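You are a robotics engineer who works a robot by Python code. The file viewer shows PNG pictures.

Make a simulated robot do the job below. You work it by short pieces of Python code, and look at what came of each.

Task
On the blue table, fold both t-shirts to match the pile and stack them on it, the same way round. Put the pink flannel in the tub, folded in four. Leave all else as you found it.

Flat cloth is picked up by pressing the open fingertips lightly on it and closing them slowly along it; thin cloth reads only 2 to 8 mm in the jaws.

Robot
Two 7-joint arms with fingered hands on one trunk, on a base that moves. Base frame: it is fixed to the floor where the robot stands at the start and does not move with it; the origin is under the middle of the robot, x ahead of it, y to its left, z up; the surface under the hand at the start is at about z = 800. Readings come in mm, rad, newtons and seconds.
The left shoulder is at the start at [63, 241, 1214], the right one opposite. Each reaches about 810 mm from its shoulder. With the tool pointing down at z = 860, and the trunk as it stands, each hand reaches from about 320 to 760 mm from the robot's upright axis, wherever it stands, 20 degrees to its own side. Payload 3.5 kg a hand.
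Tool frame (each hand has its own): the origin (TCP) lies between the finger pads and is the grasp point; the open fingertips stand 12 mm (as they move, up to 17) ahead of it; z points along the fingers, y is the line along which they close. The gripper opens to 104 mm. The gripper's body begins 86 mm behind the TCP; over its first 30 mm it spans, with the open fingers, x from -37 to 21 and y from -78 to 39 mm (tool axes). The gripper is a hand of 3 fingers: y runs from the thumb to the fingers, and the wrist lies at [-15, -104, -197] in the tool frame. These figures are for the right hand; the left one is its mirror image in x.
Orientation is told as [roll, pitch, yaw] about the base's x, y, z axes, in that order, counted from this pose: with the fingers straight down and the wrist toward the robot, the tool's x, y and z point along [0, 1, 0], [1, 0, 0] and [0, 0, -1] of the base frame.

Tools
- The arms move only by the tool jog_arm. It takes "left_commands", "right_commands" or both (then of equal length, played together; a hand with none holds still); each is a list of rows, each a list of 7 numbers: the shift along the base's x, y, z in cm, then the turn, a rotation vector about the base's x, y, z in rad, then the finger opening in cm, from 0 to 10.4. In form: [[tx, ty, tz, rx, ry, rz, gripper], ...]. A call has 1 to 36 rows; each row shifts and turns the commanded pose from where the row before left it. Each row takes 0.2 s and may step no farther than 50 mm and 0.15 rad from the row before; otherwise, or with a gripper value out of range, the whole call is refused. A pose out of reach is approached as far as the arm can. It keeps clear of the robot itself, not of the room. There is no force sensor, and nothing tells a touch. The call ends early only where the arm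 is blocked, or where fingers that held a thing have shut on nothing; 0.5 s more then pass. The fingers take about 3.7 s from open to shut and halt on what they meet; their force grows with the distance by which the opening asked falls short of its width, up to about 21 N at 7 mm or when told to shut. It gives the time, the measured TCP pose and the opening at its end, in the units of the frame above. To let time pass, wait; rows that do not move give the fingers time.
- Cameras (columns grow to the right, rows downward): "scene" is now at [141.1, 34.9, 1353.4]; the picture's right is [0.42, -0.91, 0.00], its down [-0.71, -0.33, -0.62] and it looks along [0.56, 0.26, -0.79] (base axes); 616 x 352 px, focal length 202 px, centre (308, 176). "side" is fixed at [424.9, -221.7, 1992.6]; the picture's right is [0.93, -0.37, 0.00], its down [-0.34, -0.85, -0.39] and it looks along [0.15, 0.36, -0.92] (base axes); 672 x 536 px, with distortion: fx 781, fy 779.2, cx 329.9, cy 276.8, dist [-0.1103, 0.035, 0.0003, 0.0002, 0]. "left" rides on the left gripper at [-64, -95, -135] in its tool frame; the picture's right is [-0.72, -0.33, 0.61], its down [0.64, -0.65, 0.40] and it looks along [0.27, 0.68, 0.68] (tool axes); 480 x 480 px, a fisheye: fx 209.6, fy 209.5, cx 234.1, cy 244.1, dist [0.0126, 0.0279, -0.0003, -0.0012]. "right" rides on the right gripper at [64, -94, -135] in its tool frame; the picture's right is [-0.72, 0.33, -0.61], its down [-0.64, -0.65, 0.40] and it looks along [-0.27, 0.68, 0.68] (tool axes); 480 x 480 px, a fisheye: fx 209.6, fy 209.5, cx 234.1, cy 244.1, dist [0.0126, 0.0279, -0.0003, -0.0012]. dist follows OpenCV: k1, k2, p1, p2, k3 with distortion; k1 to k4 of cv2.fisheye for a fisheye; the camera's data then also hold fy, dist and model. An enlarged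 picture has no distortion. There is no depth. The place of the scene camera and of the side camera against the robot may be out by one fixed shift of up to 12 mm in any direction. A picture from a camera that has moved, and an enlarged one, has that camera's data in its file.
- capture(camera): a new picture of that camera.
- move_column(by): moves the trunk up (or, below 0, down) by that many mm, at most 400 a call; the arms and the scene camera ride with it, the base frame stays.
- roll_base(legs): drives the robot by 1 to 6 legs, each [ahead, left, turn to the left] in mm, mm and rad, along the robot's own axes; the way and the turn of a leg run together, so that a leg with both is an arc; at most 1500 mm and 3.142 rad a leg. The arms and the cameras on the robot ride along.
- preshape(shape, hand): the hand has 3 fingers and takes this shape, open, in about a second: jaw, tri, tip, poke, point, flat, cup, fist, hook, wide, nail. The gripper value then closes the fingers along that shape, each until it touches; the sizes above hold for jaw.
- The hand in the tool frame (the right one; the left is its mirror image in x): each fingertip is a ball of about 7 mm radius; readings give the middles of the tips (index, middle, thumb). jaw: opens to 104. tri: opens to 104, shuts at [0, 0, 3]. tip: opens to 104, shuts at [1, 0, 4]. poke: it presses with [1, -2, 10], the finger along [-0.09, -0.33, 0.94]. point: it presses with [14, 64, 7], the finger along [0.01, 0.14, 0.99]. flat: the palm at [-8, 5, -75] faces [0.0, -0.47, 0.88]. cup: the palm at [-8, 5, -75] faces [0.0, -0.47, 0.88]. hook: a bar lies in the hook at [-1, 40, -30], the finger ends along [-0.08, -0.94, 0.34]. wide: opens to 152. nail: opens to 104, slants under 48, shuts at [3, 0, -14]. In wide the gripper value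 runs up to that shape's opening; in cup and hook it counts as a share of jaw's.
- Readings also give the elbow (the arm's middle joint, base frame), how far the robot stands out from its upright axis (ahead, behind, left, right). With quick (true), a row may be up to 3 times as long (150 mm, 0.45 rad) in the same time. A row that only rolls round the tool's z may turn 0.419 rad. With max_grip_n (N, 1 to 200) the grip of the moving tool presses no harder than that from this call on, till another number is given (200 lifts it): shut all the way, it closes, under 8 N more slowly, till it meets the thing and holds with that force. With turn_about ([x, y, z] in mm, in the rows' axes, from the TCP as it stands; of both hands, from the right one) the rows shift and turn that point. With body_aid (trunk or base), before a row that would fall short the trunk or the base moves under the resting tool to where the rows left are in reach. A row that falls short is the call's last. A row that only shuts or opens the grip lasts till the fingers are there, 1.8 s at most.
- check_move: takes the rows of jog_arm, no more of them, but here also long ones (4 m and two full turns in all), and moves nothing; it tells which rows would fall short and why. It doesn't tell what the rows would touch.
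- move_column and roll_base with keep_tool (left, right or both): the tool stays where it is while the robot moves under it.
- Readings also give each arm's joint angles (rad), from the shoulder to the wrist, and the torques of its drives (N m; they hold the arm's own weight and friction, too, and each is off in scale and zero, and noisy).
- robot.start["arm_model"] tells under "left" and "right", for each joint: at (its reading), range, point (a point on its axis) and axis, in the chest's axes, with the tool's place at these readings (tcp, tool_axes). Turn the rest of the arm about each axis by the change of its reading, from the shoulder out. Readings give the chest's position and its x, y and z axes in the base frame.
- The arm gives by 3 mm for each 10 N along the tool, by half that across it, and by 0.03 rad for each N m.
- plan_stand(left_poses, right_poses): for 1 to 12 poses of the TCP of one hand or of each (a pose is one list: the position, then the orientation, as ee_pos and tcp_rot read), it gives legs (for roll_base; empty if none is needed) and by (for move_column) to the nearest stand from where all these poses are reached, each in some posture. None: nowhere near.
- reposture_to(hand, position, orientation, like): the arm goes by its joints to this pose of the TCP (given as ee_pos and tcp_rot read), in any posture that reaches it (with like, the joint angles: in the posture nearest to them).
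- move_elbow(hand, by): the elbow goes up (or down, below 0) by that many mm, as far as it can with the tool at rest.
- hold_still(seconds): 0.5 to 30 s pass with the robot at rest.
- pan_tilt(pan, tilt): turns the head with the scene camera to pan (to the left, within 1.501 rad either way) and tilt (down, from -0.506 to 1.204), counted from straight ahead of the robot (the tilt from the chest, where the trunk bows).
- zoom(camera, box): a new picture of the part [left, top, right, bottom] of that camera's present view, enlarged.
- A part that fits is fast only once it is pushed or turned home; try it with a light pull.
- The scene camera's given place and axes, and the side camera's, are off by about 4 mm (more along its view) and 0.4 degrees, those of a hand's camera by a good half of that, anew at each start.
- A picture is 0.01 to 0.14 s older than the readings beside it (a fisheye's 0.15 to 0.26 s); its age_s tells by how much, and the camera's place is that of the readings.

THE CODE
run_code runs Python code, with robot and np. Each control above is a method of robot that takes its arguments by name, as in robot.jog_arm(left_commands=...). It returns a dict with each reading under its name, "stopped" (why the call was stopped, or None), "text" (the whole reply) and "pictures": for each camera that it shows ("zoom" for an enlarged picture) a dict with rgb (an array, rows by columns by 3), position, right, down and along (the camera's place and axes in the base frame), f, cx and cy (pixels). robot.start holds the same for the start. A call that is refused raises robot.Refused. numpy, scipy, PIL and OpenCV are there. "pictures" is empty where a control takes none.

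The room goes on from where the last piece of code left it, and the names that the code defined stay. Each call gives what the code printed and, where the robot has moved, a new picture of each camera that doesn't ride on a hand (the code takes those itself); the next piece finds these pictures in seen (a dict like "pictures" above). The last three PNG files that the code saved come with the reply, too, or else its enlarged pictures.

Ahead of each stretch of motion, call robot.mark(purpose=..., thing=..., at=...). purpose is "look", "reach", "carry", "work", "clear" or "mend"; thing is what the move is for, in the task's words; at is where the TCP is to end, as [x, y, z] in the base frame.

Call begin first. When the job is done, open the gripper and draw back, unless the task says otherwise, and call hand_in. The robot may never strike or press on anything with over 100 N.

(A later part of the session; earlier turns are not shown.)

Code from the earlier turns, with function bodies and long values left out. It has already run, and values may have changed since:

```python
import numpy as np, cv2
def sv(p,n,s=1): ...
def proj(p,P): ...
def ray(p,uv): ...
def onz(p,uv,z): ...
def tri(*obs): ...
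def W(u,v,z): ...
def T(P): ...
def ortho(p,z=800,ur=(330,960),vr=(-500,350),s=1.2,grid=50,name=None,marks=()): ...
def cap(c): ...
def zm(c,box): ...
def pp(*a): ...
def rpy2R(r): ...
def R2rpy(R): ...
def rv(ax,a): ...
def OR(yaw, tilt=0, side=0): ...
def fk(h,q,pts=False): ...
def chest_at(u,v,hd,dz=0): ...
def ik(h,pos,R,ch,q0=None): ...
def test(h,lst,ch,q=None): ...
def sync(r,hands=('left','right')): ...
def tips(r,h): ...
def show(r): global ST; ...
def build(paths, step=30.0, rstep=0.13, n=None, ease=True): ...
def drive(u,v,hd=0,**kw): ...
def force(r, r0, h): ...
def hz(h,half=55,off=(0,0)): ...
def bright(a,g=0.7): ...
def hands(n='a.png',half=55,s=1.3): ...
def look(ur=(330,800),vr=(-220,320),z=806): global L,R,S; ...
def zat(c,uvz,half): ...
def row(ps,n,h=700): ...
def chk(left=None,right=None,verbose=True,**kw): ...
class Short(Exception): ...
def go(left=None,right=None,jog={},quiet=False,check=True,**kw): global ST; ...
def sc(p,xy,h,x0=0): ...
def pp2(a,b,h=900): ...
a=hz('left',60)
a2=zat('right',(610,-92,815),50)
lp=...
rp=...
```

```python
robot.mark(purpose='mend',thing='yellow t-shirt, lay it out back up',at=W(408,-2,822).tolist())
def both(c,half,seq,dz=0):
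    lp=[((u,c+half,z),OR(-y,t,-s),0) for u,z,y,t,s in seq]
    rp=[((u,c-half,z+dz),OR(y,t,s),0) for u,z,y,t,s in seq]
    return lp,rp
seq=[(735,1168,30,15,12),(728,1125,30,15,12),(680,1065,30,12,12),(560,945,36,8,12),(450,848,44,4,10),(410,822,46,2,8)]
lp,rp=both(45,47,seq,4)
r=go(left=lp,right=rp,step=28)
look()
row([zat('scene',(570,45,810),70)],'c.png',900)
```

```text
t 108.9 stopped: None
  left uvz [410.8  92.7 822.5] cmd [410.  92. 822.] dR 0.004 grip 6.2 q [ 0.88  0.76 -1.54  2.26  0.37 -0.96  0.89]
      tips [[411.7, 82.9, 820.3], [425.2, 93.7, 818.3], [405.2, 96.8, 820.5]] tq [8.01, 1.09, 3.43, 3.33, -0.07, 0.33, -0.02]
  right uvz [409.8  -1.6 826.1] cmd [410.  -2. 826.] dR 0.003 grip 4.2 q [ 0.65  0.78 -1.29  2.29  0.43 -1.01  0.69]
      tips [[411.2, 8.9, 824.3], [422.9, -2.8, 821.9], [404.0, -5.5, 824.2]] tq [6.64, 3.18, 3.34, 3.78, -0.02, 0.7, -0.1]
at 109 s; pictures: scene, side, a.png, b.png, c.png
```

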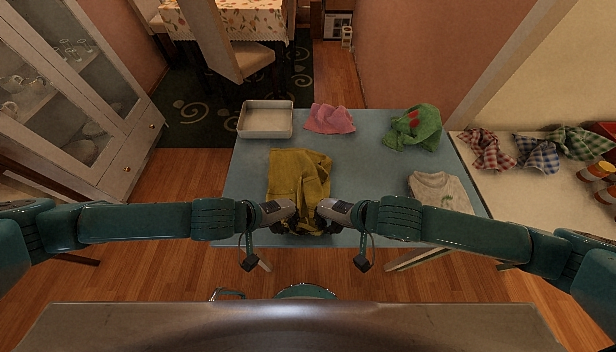

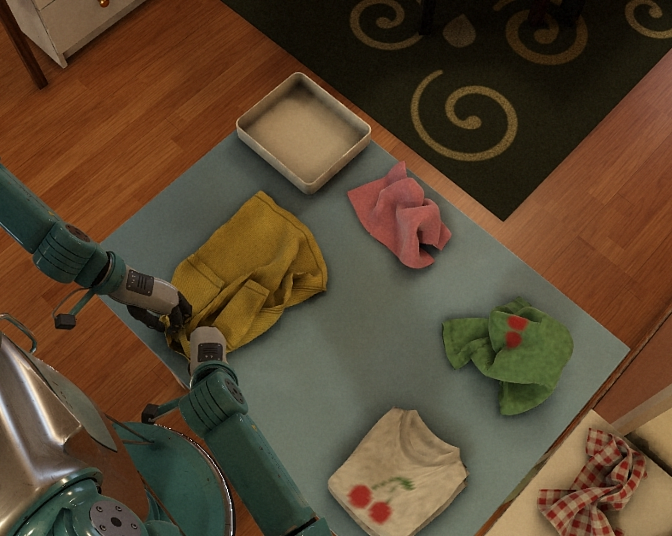

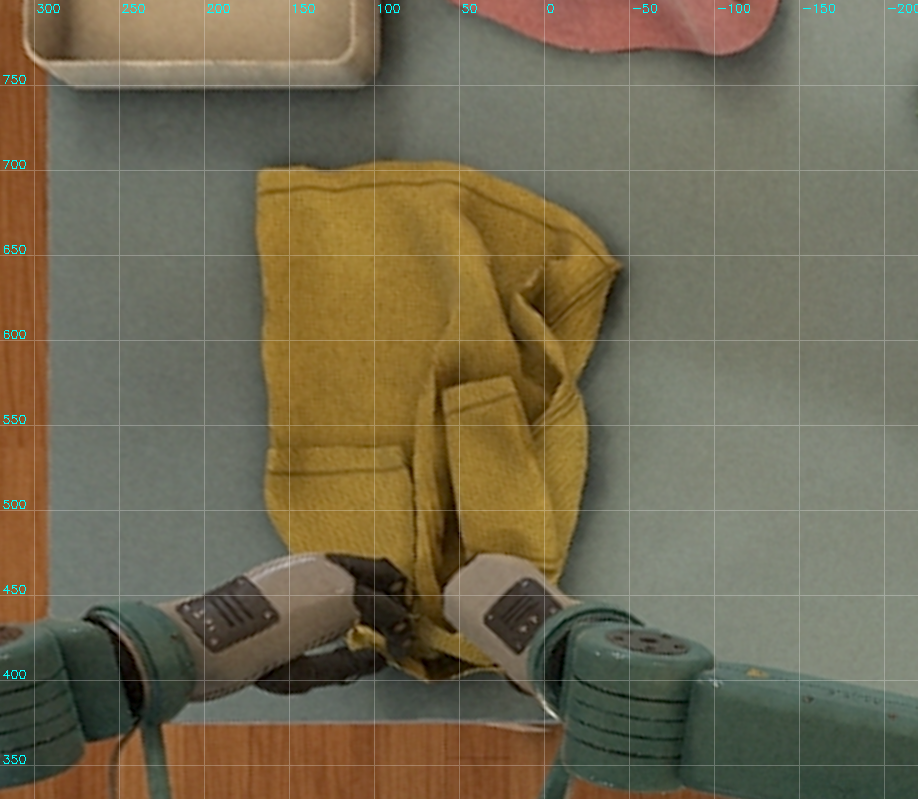

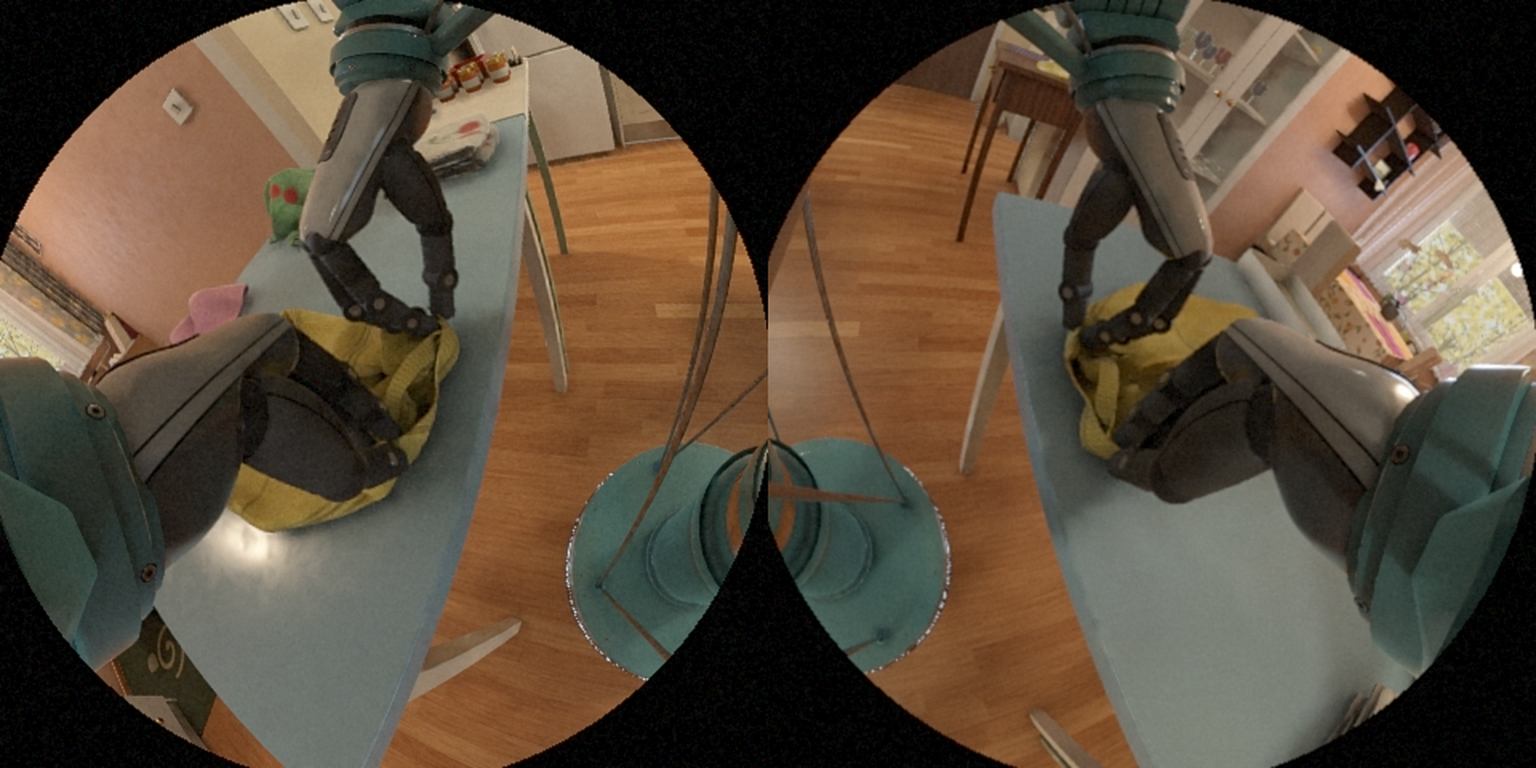

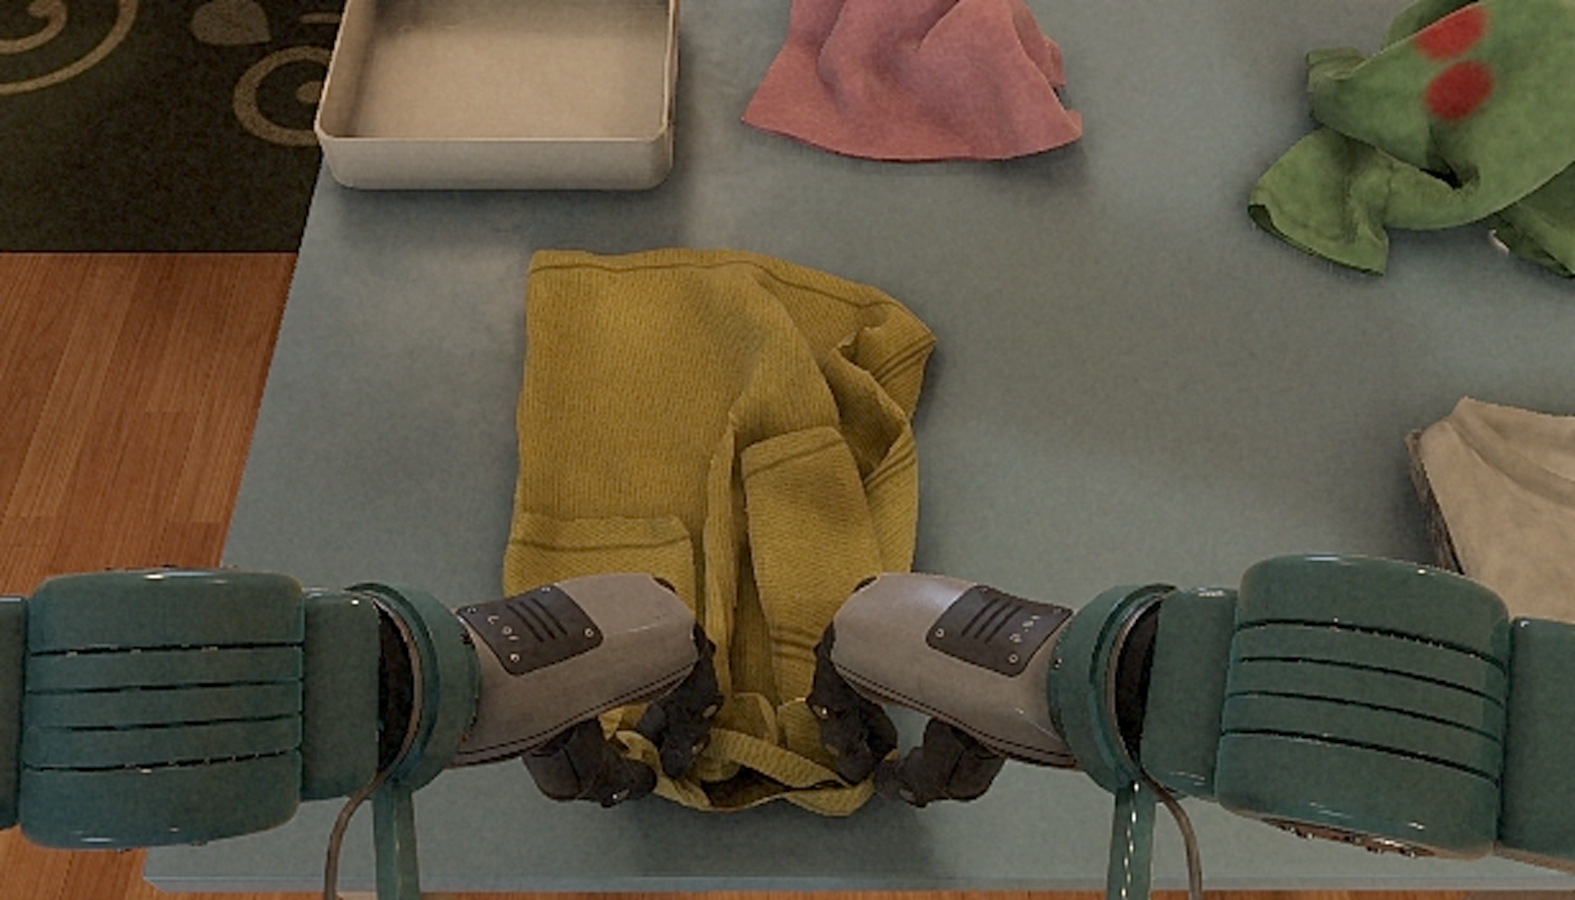

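```python
robot.mark(purpose='mend',thing='yellow t-shirt, reach for the hem corners',at=W(640,-35,860).tolist())
r=go(left=[((406,98,824),None,24)],right=[((405,-7,826),None,24)],n=5,ease=False,quiet=True)
r=go(left=[((408,112,875),OR(-50,2,-6),30),((560,190,905),OR(-70,2,0),32),((680,165,865),OR(-85,2,0),32)],
     right=[((408,-22,875),OR(50,2,6),30),((540,-100,905),OR(70,2,0),34),((632,-50,870),OR(85,2,0),36)],step=40)
S=cap('side');ortho(S,z=806,ur=(350,760),vr=(-160,260),s=2.2,name='a.png')
pl=zat('left',(660,120,806),100);pr=zat('right',(620,0,806),100)
row([pl,pr],'b.png',900)
row([zat('scene',(560,50,810),62)],'c.png',900)
```

```text
t 113.2 stopped: None
  left uvz [681.  164.3 865.6] cmd [680. 165. 865.] dR 0.005 grip 29.9 q [ 1.34  0.41 -1.42  0.91  1.96 -1.06 -1.21]
      tips [[676.9, 142.4, 862.6], [694.2, 142.0, 862.9], [680.2, 187.4, 862.2]] tq [16.75, 1.06, 4.38, 1.12, 0.51, 0.17, 0.07]
  right uvz [631.9 -48.9 870.9] cmd [632. -50. 870.] dR 0.003 grip 33.9 q [ 1.19  0.53 -1.22  1.29  1.67 -1.08 -0.94]
      tips [[628.6, -23.3, 866.9], [645.5, -25.2, 867.9], [630.3, -75.0, 866.7]] tq [13.4, 1.91, 4.95, 2.43, 0.4, 0.42, 0.01]
at 113 s; pictures: scene, side, a.png, b.png, c.png
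```

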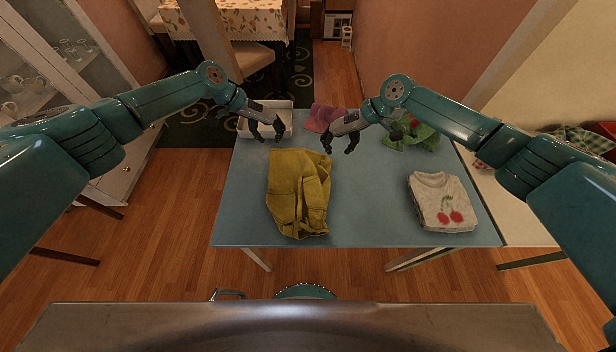

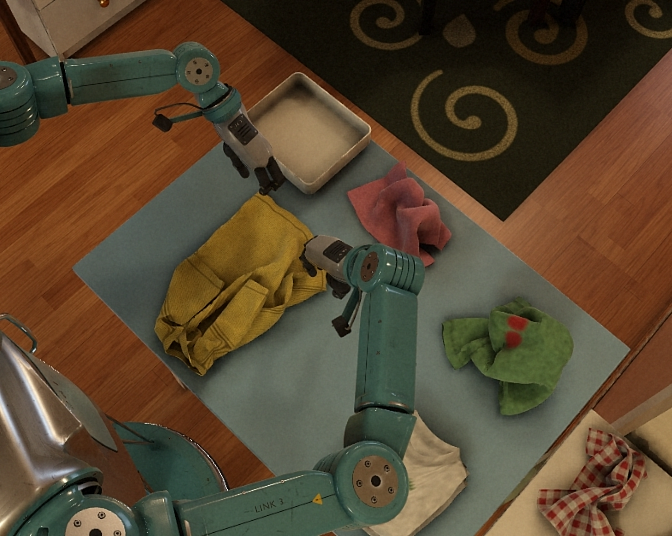

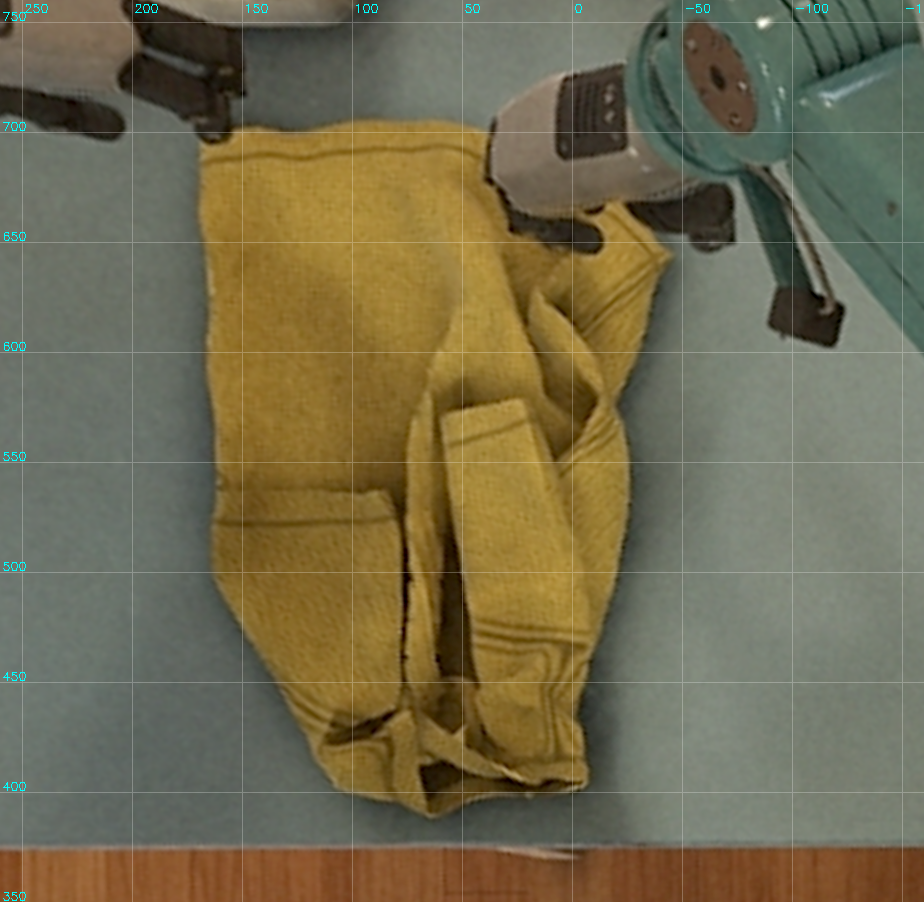

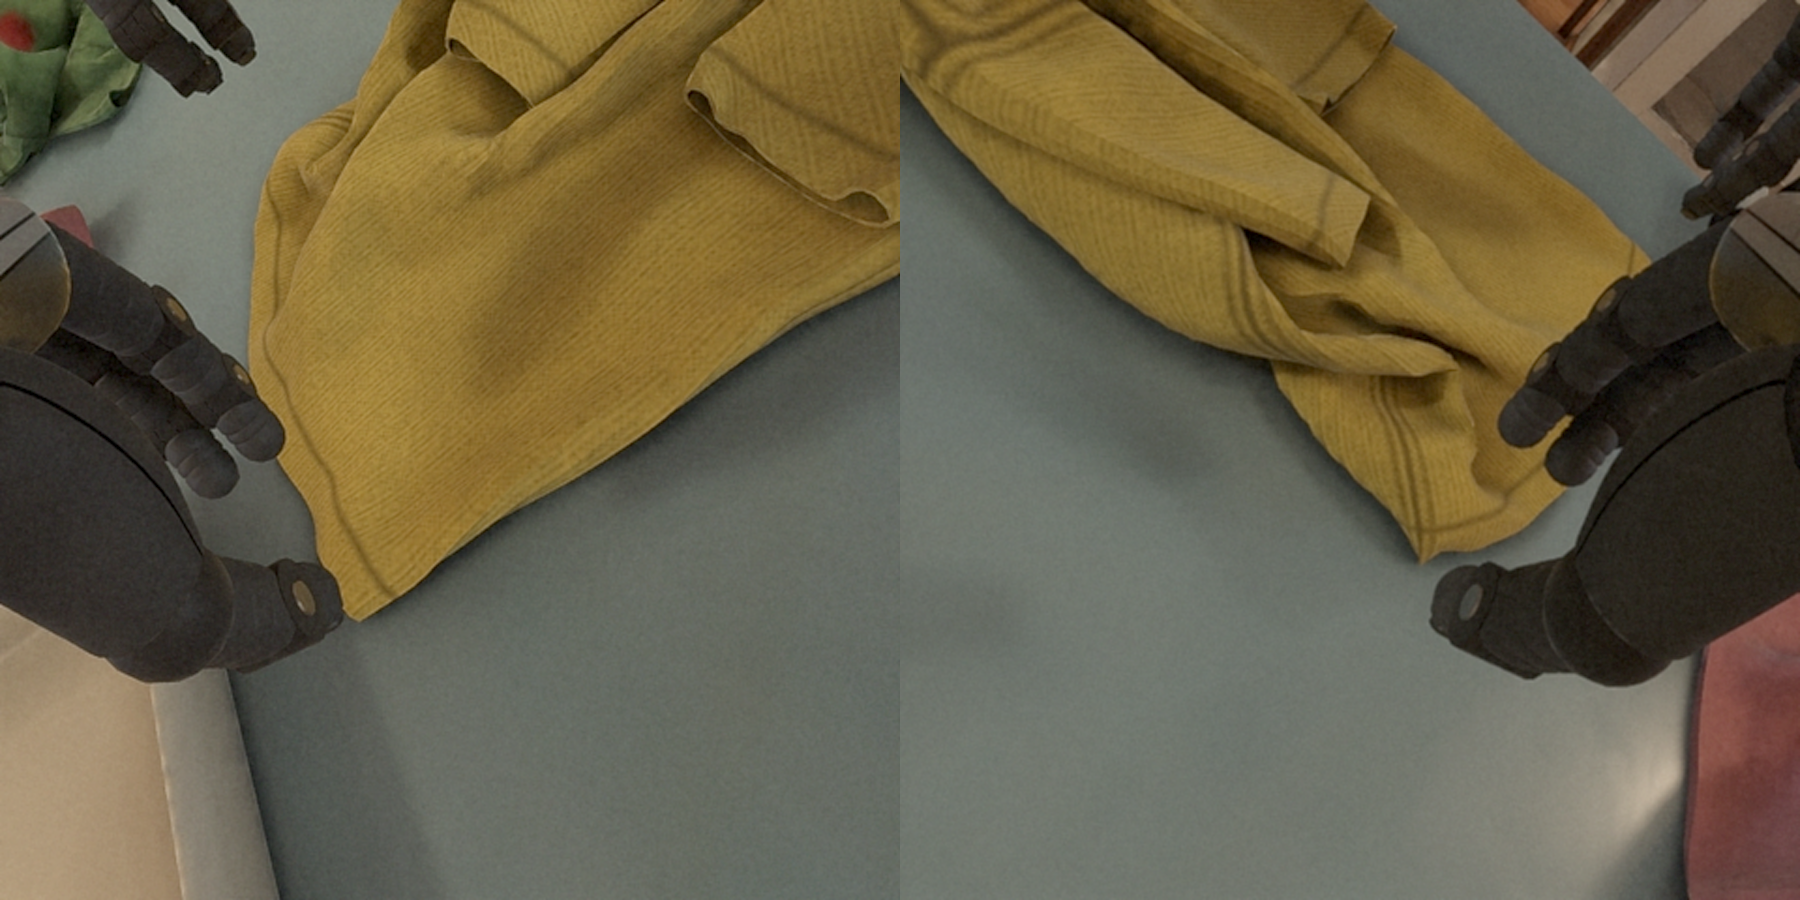

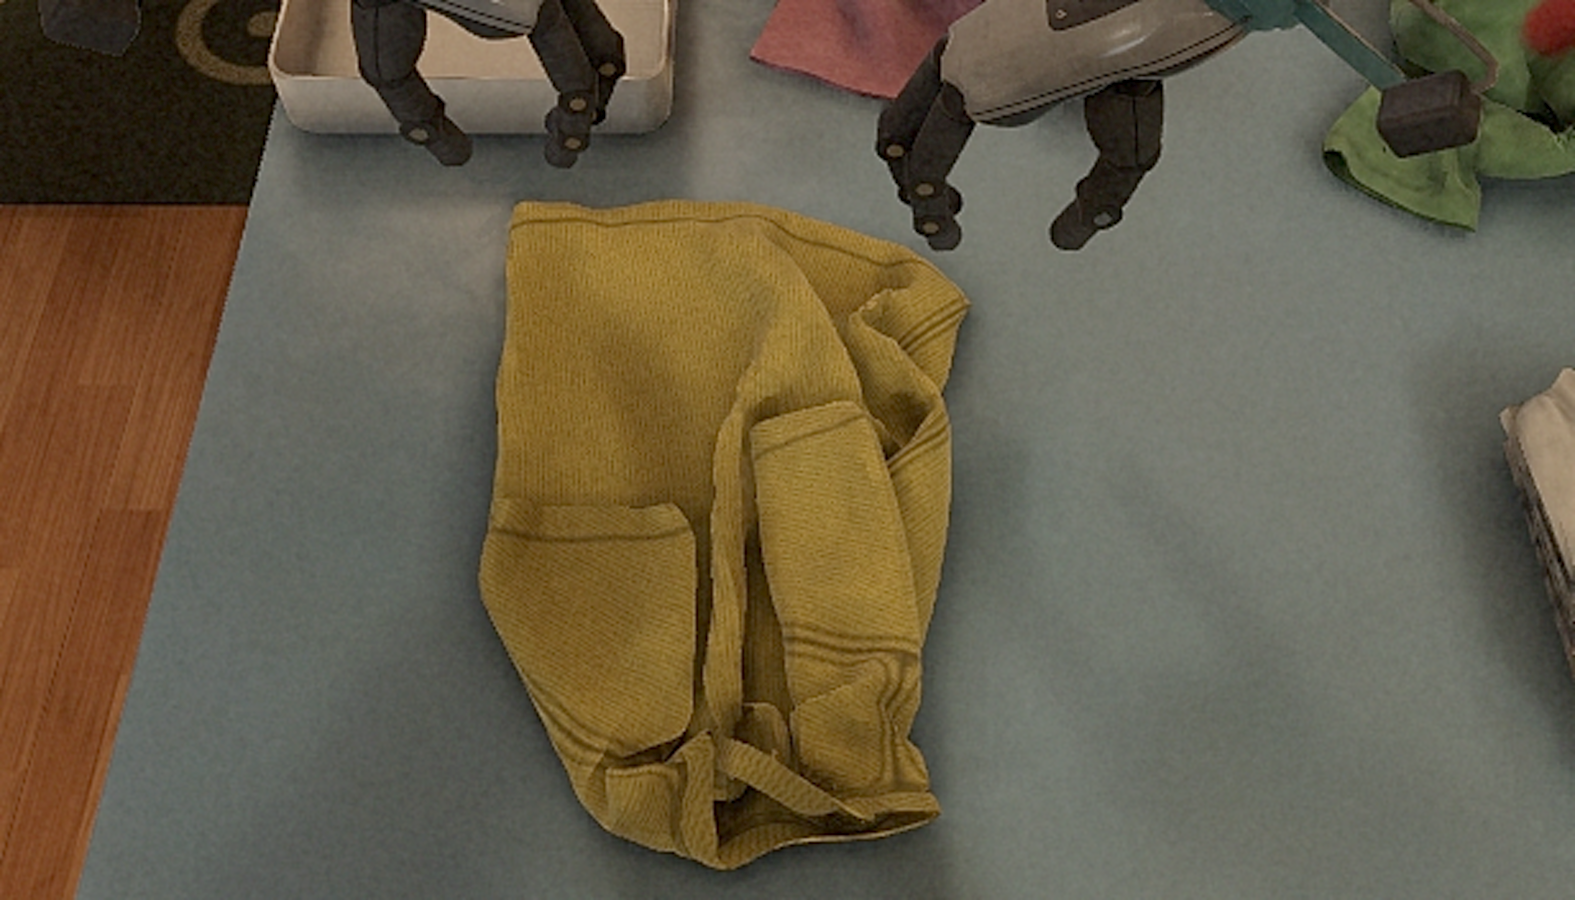

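```python
pp(sc(pl,(360,622),900),(S,proj(S,W(700,168,806))))
print(T(onz(*sc(pl,(360,622),900),804)).round(),T(onz(*sc(pr,(1423,563),900,900),806)).round())
r=go(left=[((680,151,838),OR(-88,1),30),((680,151,811.5),OR(-88,1),30)],right=[((638,-27,840),OR(85,3),32),((638,-27,811.5),OR(85,3),32)],step=16)
a=np.hstack([hz('left',60)['rgb'],hz('right',60)['rgb']])
r=go(left=[((680,137,811),OR(-88,1),0)],right=[((639,-12,811),OR(85,2),0)],n=8,ease=False,jog=dict(max_grip_n=12))
b=np.hstack([hz('left',60)['rgb'],hz('right',60)['rgb']])
sv(bright(np.vstack([a,b])),'a.png',1.1)
```

```text
[698.6 168.7 803.2] [2.3 2.3]
[696. 169. 804.] [643. -40. 806.]
t 114.7 stopped: None
  left uvz [680.5 150.9 813.1] cmd [680.  151.  811.5] dR 0.006 grip 29.7 q [ 1.26  0.25 -1.39  0.65  1.94 -1.08 -1.4 ]
      tips [[675.3, 129.3, 809.6], [692.6, 128.6, 809.8], [680.8, 174.1, 810.1]] tq [15.08, 0.41, 2.43, 1.16, 0.35, -0.01, 0.02]
  right uvz [638.2 -26.3 813.4] cmd [638.  -27.  811.5] dR 0.004 grip 31.0 q [ 1.11  0.4  -1.21  1.08  1.66 -1.01 -1.08]
      tips [[634.1, -3.1, 809.8], [652.1, -3.4, 810.2], [636.4, -50.4, 808.7]] tq [13.32, 0.75, 3.64, 2.08, 0.26, 0.25, -0.05]
t 116.8 stopped: None
  left uvz [681.1 137.3 812.2] cmd [680. 137. 811.] dR 0.005 grip 8.4 q [ 1.26  0.22 -1.39  0.63  1.93 -1.07 -1.38]
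      tips [[675.7, 129.0, 809.1], [692.4, 129.9, 808.9], [680.1, 143.4, 810.1]] tq [15.5, -0.19, 2.65, 1.13, 0.43, -0.09, 0.02]
  right uvz [638.9 -10.4 811.6] cmd [639. -12. 811.] dR 0.003 grip 10.6 q [ 1.14  0.36 -1.26  1.06  1.66 -0.98 -1.04]
      tips [[633.3, -1.9, 809.4], [650.6, -1.9, 810.3], [637.0, -17.7, 811.5]] tq [14.18, 0.79, 4.18, 2.5, 0.45, 0.25, 0.0]
at 117 s; pictures: scene, side, a.png
```

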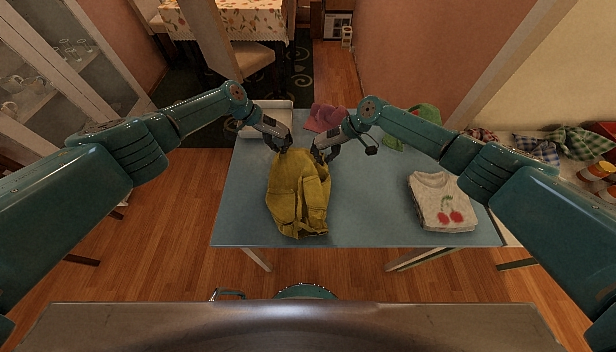

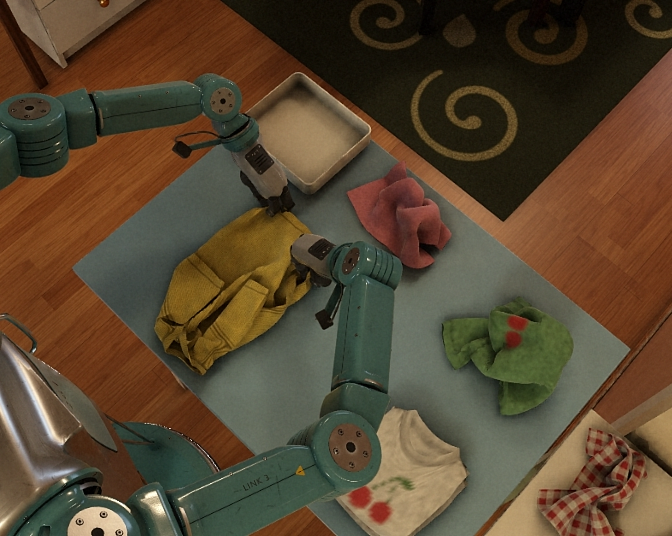

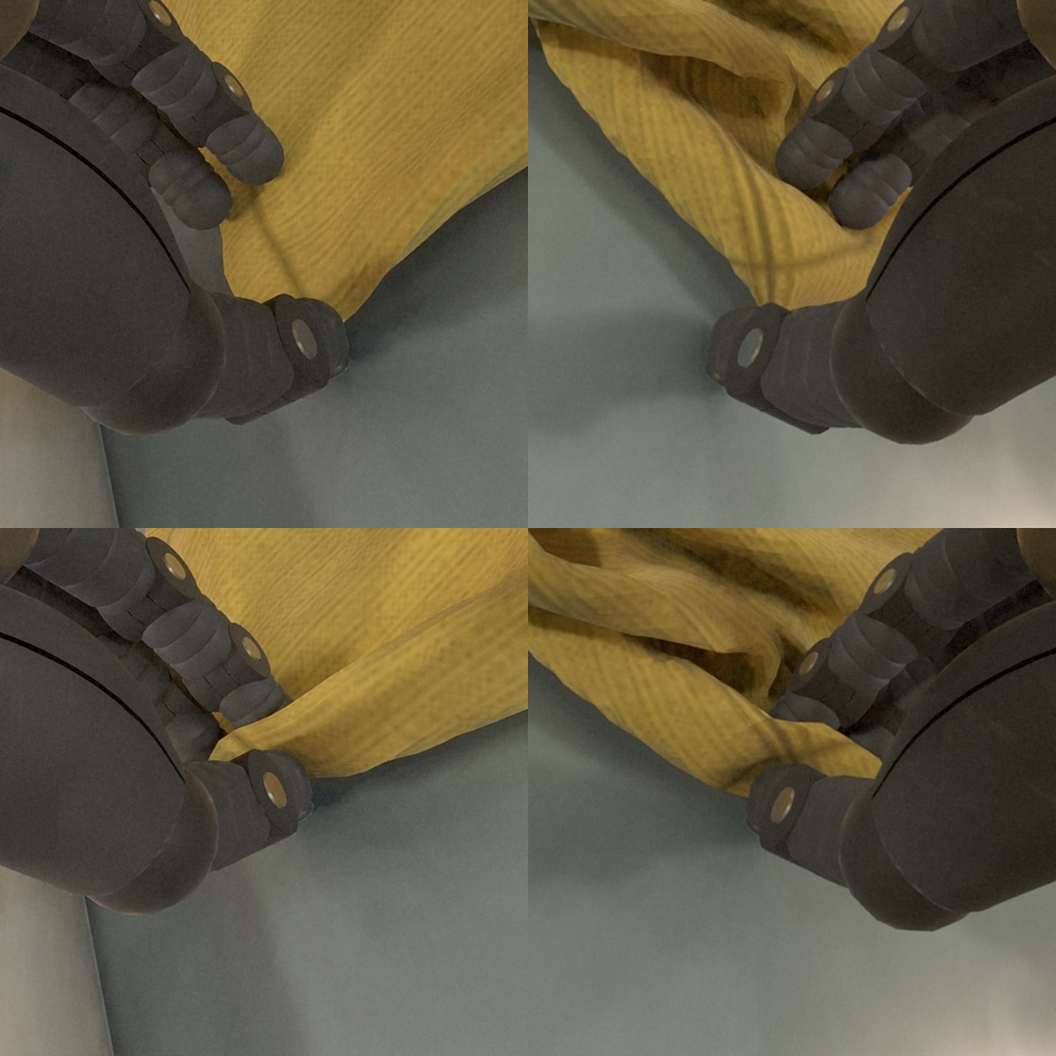

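```python
robot.mark(purpose='mend',thing='yellow t-shirt, pull the hem straight',at=W(712,-47,822).tolist())
r=go(left=[((665,150,880),OR(-85,8),0),((650,157,935),OR(-82,12),0),((690,157,875),OR(-82,12),0),((712,157,822),OR(-85,14),0)],
     right=[((650,-35,880),OR(85,8),0),((650,-45,935),OR(82,12),0),((690,-47,875),OR(82,12),0),((712,-47,822),OR(85,14),0)],step=24)
S=cap('side');ortho(S,z=806,ur=(350,760),vr=(-160,260),s=2.2,name='a.png')
row([zat('scene',(560,50,810),62)],'c.png',900)
```

```text
13 rows: left hand would fall short: row 12, 13 (row 12: the arm is stretched; short by 8.0 mm and 0.0 rad; the last pose is in reach with the trunk moved by -100.0 mm; with body_aid the robot looks for a place from which the rows are in reach)
right hand would fall short: row 12, 13 (row 12: the arm is stretched; short by 7.0 mm and 0.0 rad; the last pose is in reach with the trunk moved by -100.0 mm; with body_aid the robot looks for a place from which the rows are in reach)
Traceback (most recent call last):
  File "code56", line 3, in <module>
    r=go(left=[((665,150,880),OR(-85,8),0),((650,157,935),OR(-82,12),0),((690,157,875),OR(-82,12),0),((712,157,822),OR(-85,14),0)],
  File "code24", line 14, in go
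    if check and not chk(left,right,verbose=False,**kw): raise Short('not moved')
                                                         ^^^^^^^^^^^^^^^^^^^^^^^^
Short: not moved
at 117 s; pictures: scene, side
```

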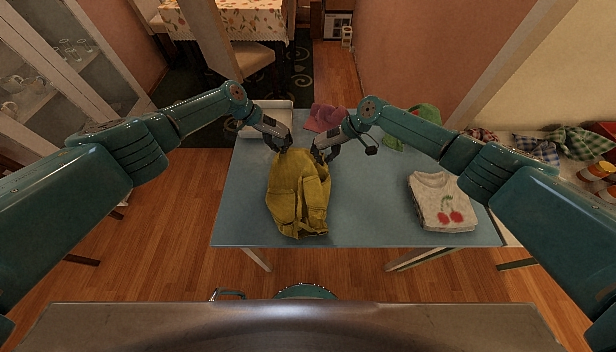

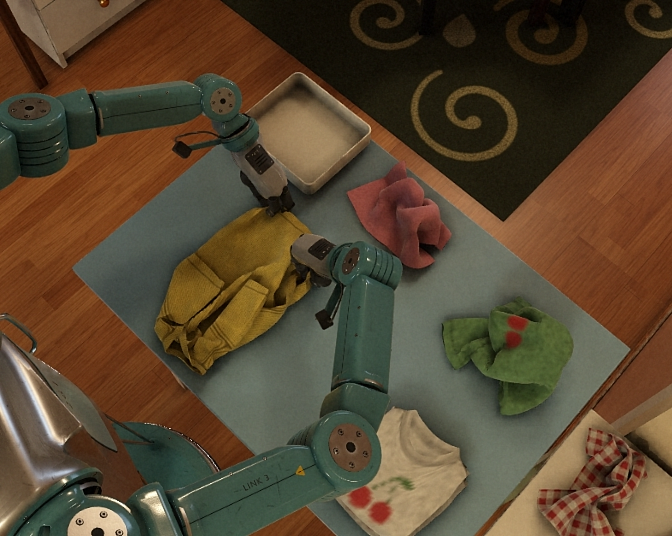

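```python
r=go(left=[((665,150,880),OR(-82,6),0),((650,157,935),OR(-76,8),0),((690,157,875),OR(-72,8),0),((712,157,822),OR(-72,8),0)],
     right=[((650,-35,880),OR(82,6),0),((650,-45,935),OR(76,8),0),((690,-47,875),OR(72,8),0),((712,-47,822),OR(72,8),0)],step=24)
S=cap('side');ortho(S,z=806,ur=(350,760),vr=(-160,260),s=2.2,name='a.png')
row([zat('scene',(560,50,810),62)],'c.png',900)
```

```text
t 119.8 stopped: None
  left uvz [712.8 157.1 821.7] cmd [712. 157. 822.] dR 0.008 grip 7.7 q [ 1.22  0.32 -1.31  0.7   1.97 -0.9  -1.25]
      tips [[711.0, 146.2, 819.7], [725.8, 152.2, 820.2], [711.0, 161.2, 819.9]] tq [16.76, 1.55, 3.51, 0.45, 0.24, 0.02, -0.05]
  right uvz [711.6 -45.9 821.7] cmd [712. -47. 822.] dR 0.006 grip 10.6 q [ 1.16  0.27 -1.1   0.7   1.76 -0.97 -1.21]
      tips [[708.1, -36.2, 820.4], [725.4, -38.2, 819.6], [708.3, -52.5, 820.8]] tq [15.24, 1.85, 3.46, 1.99, 0.21, 0.41, -0.06]
at 120 s; pictures: scene, side, a.png, c.png
```

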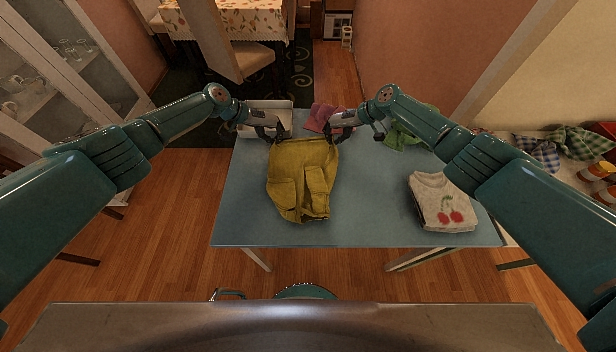

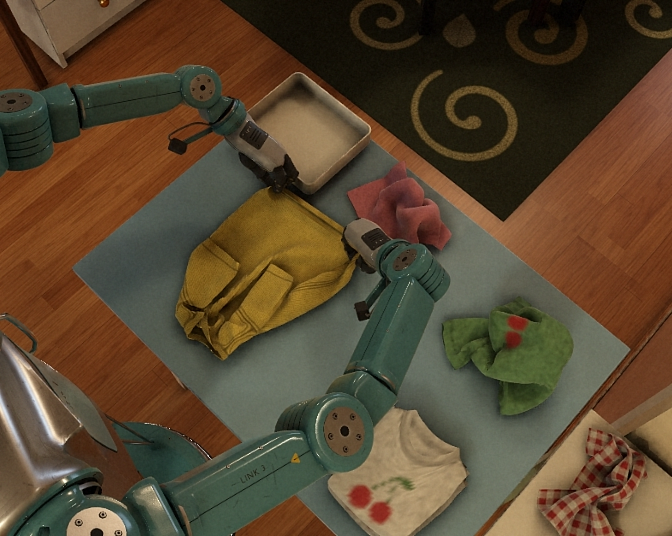

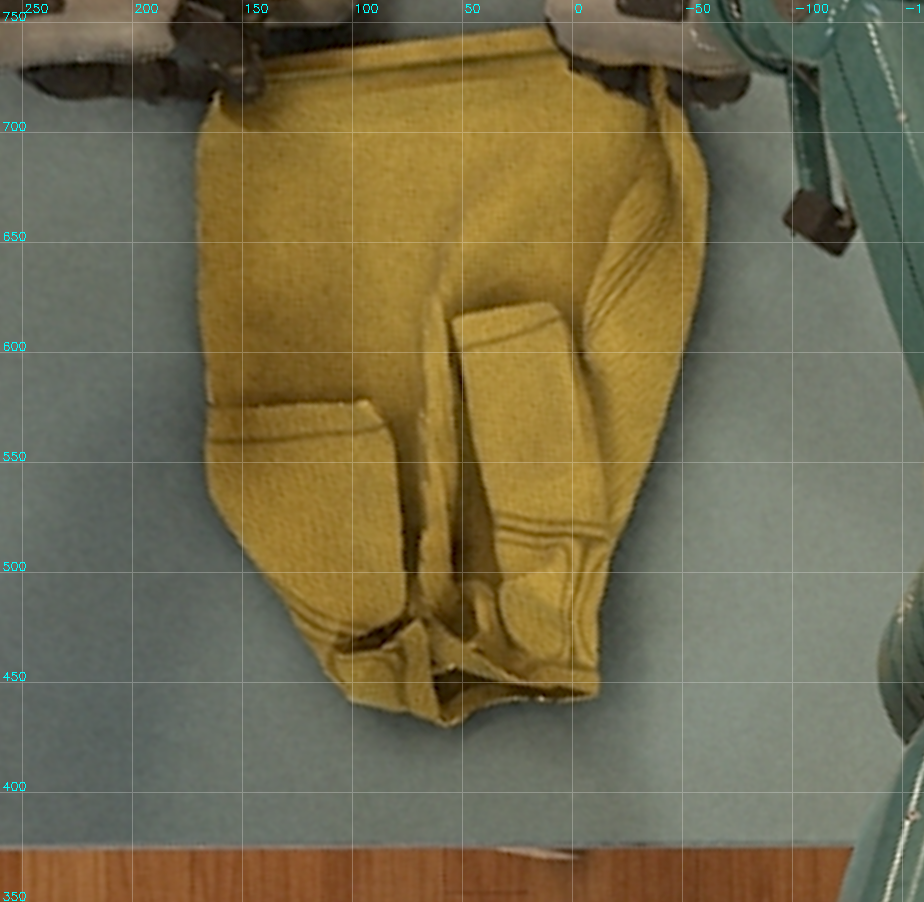

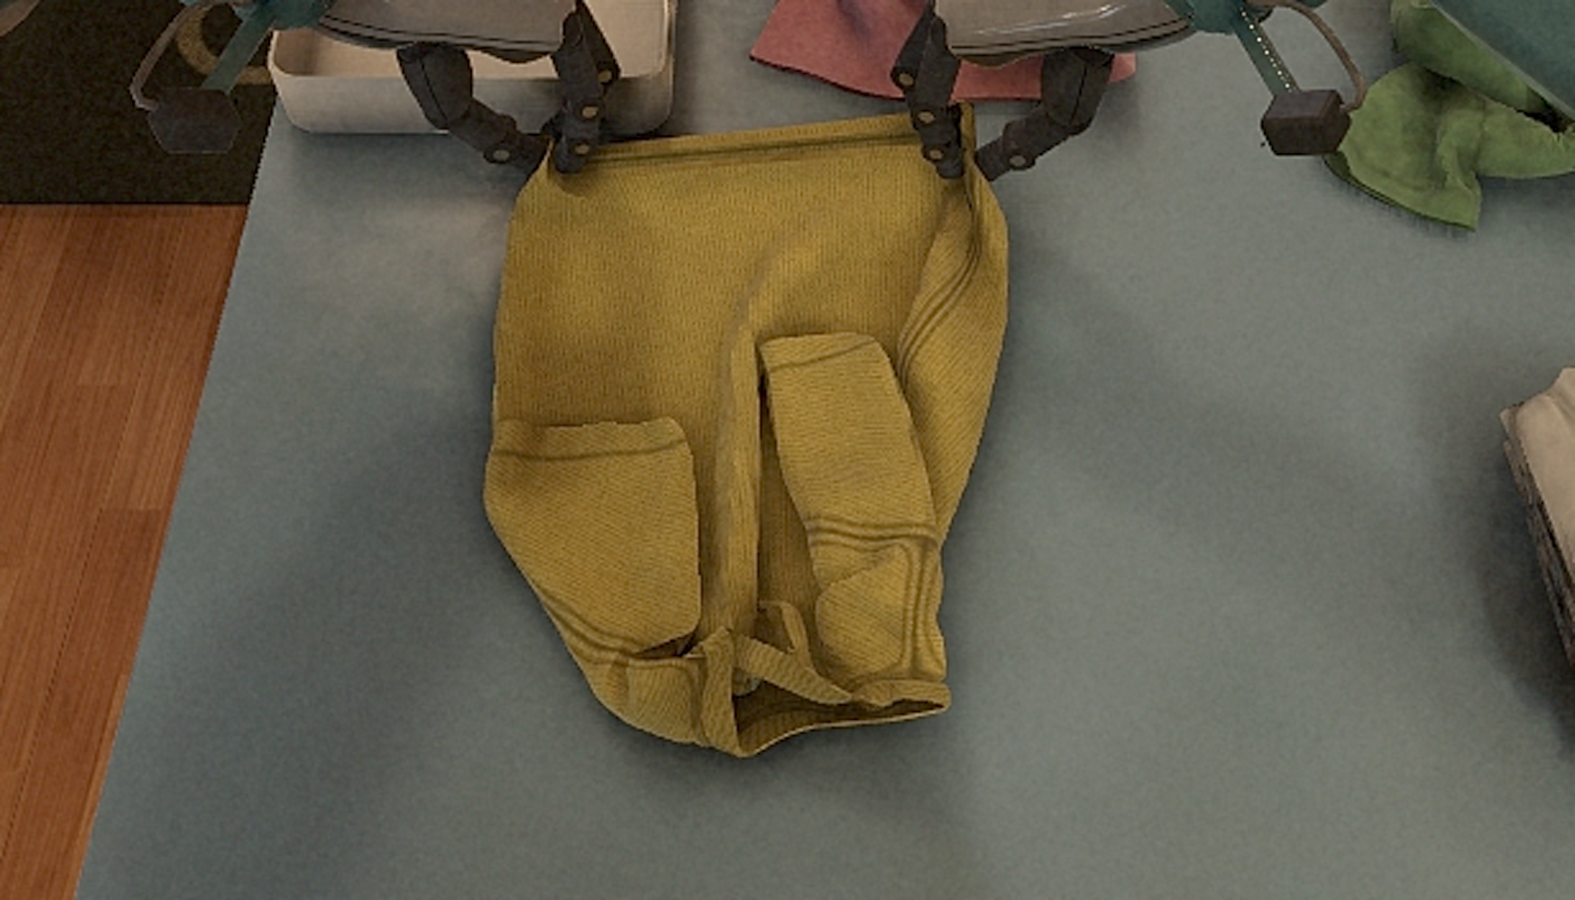

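```python
robot.mark(purpose='mend',thing='yellow t-shirt, reach for the cuffs',at=W(600,20,870).tolist())
r=go(left=[((710,163,820),None,24)],right=[((710,-53,820),None,24)],n=5,ease=False,quiet=True)
r=go(left=[((700,178,865),OR(-70,4),28),((600,150,885),OR(-45,0),30),((570,125,868),OR(-35,0),30)],
     right=[((700,-66,865),OR(70,4),28),((640,-20,890),OR(45,0),30),((605,5,880),OR(35,0),30)],step=34)
S=cap('side');ortho(S,z=806,ur=(350,760),vr=(-160,260),s=2.2,name='a.png')
pl=zat('left',(570,80,810),90);pr=zat('right',(585,60,810),90)
row([pl,pr],'b.png',900)
```

```text
t 123.5 stopped: None
  left uvz [570.8 125.3 868.9] cmd [570. 125. 868.] dR 0.006 grip 30.6 q [ 1.35  0.66 -1.67  1.95  0.68 -0.94  0.94]
      tips [[585.1, 107.4, 865.0], [594.4, 122.6, 864.7], [551.6, 138.7, 865.9]] tq [11.92, 0.07, 5.37, 1.04, -0.36, 0.4, -0.03]
  right uvz [605.2   5.8 880.4] cmd [605.   5. 880.] dR 0.005 grip 28.6 q [ 1.18  0.53 -1.38  1.79  0.73 -1.06  0.7 ]
      tips [[619.9, 24.0, 876.2], [629.4, 9.8, 876.0], [586.7, -7.3, 876.9]] tq [12.13, 0.27, 5.55, 2.09, -0.16, 0.61, -0.08]
at 123 s; pictures: scene, side, a.png, b.png
```

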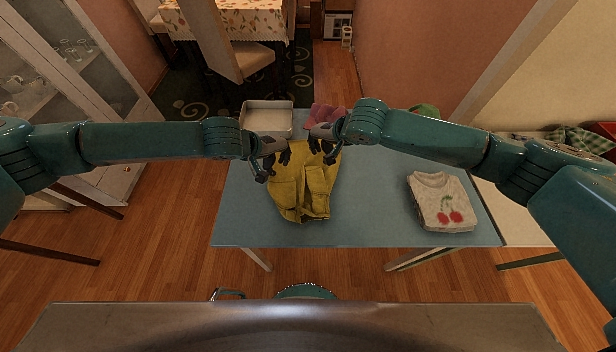

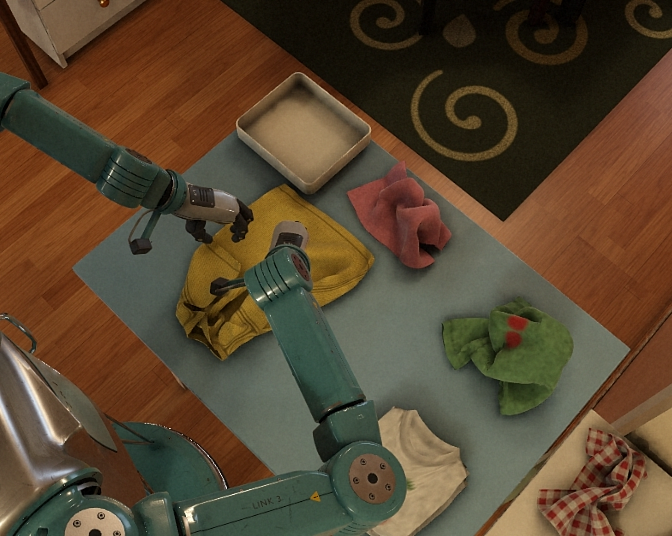

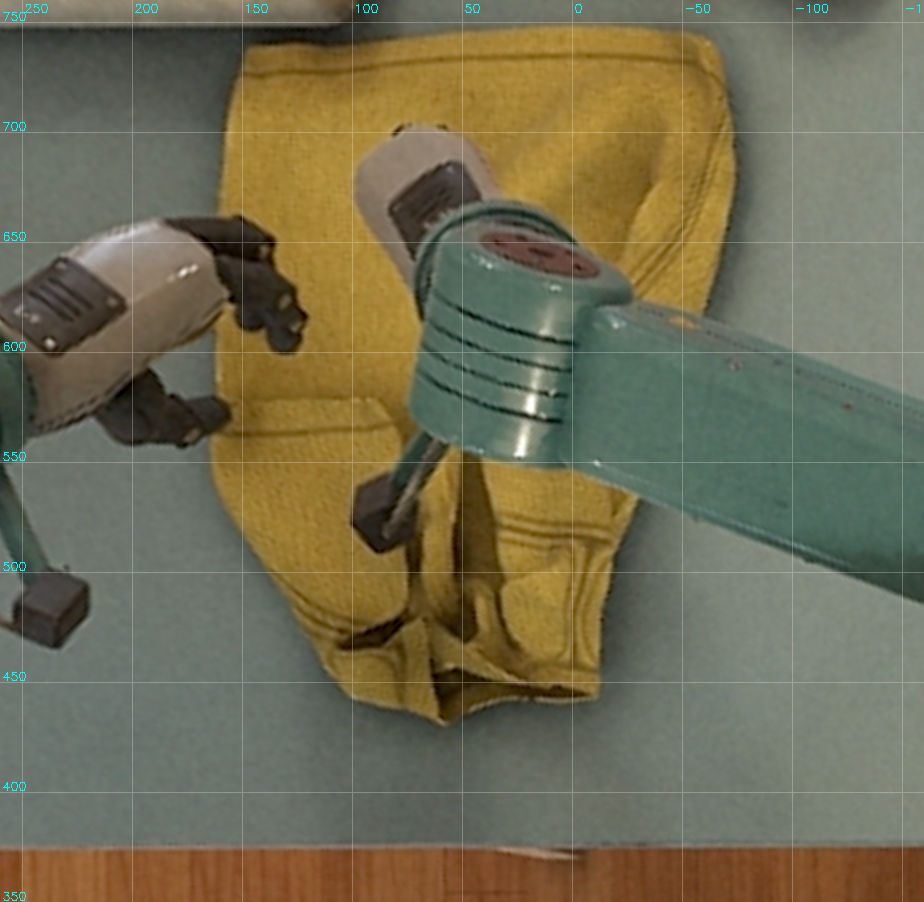

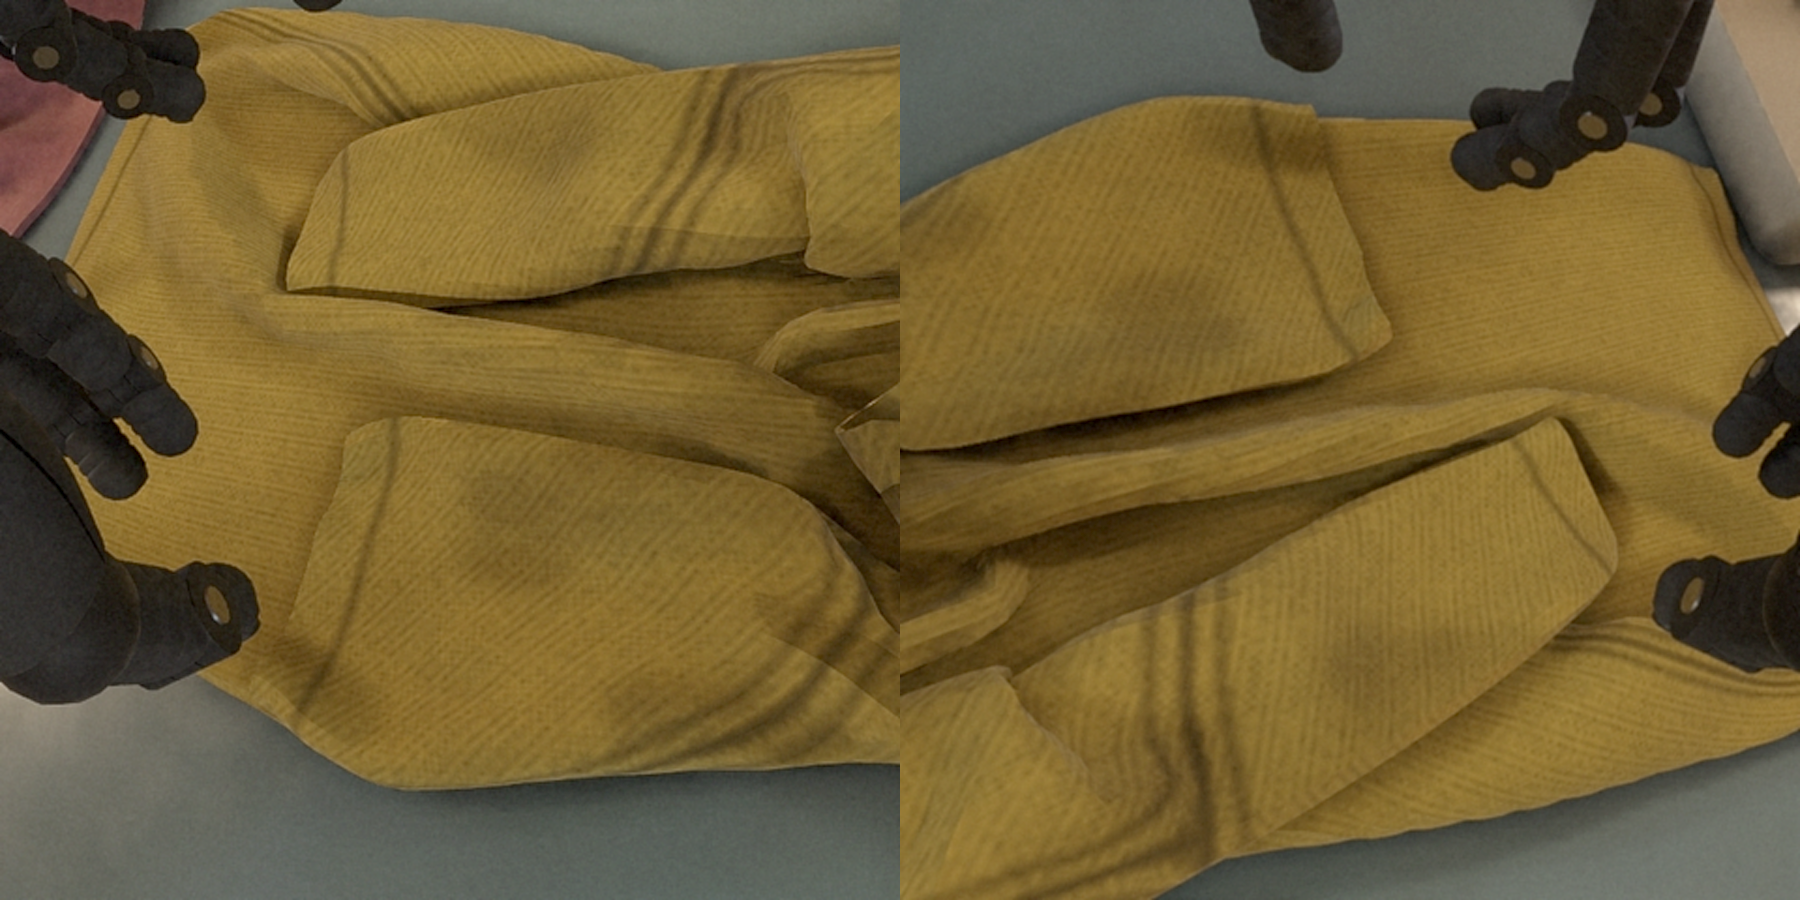

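```python
pp2((348,435),(1391,335));pp2((250,680),(1312,105));pp2((393,420),(1355,358));pp2((305,715),(1255,105))
pp2((287,288),(1557,418));pp2((345,150),(1617,565));pp2((328,290),(1515,437));pp2((350,150),(1608,583))
```

```text
[572.9  86.4 816.1] [0.2 0.2]
[568.3 152.8 826.3] [1.1 1.1]
[561.   80.2 818.8] [0. 0.]
[554.8 154.  822.4] [1.8 1.8]
[606.2  50.2 823.7] [0.3 0.3]
[604.4   4.6 826.7] [0.8 0.8]
[593.1  48.4 821.9] [0. 0.]
[604.4   1.6 822.2] [0.9 0.9]
at 123 s; pictures: none, as the robot has not moved
```

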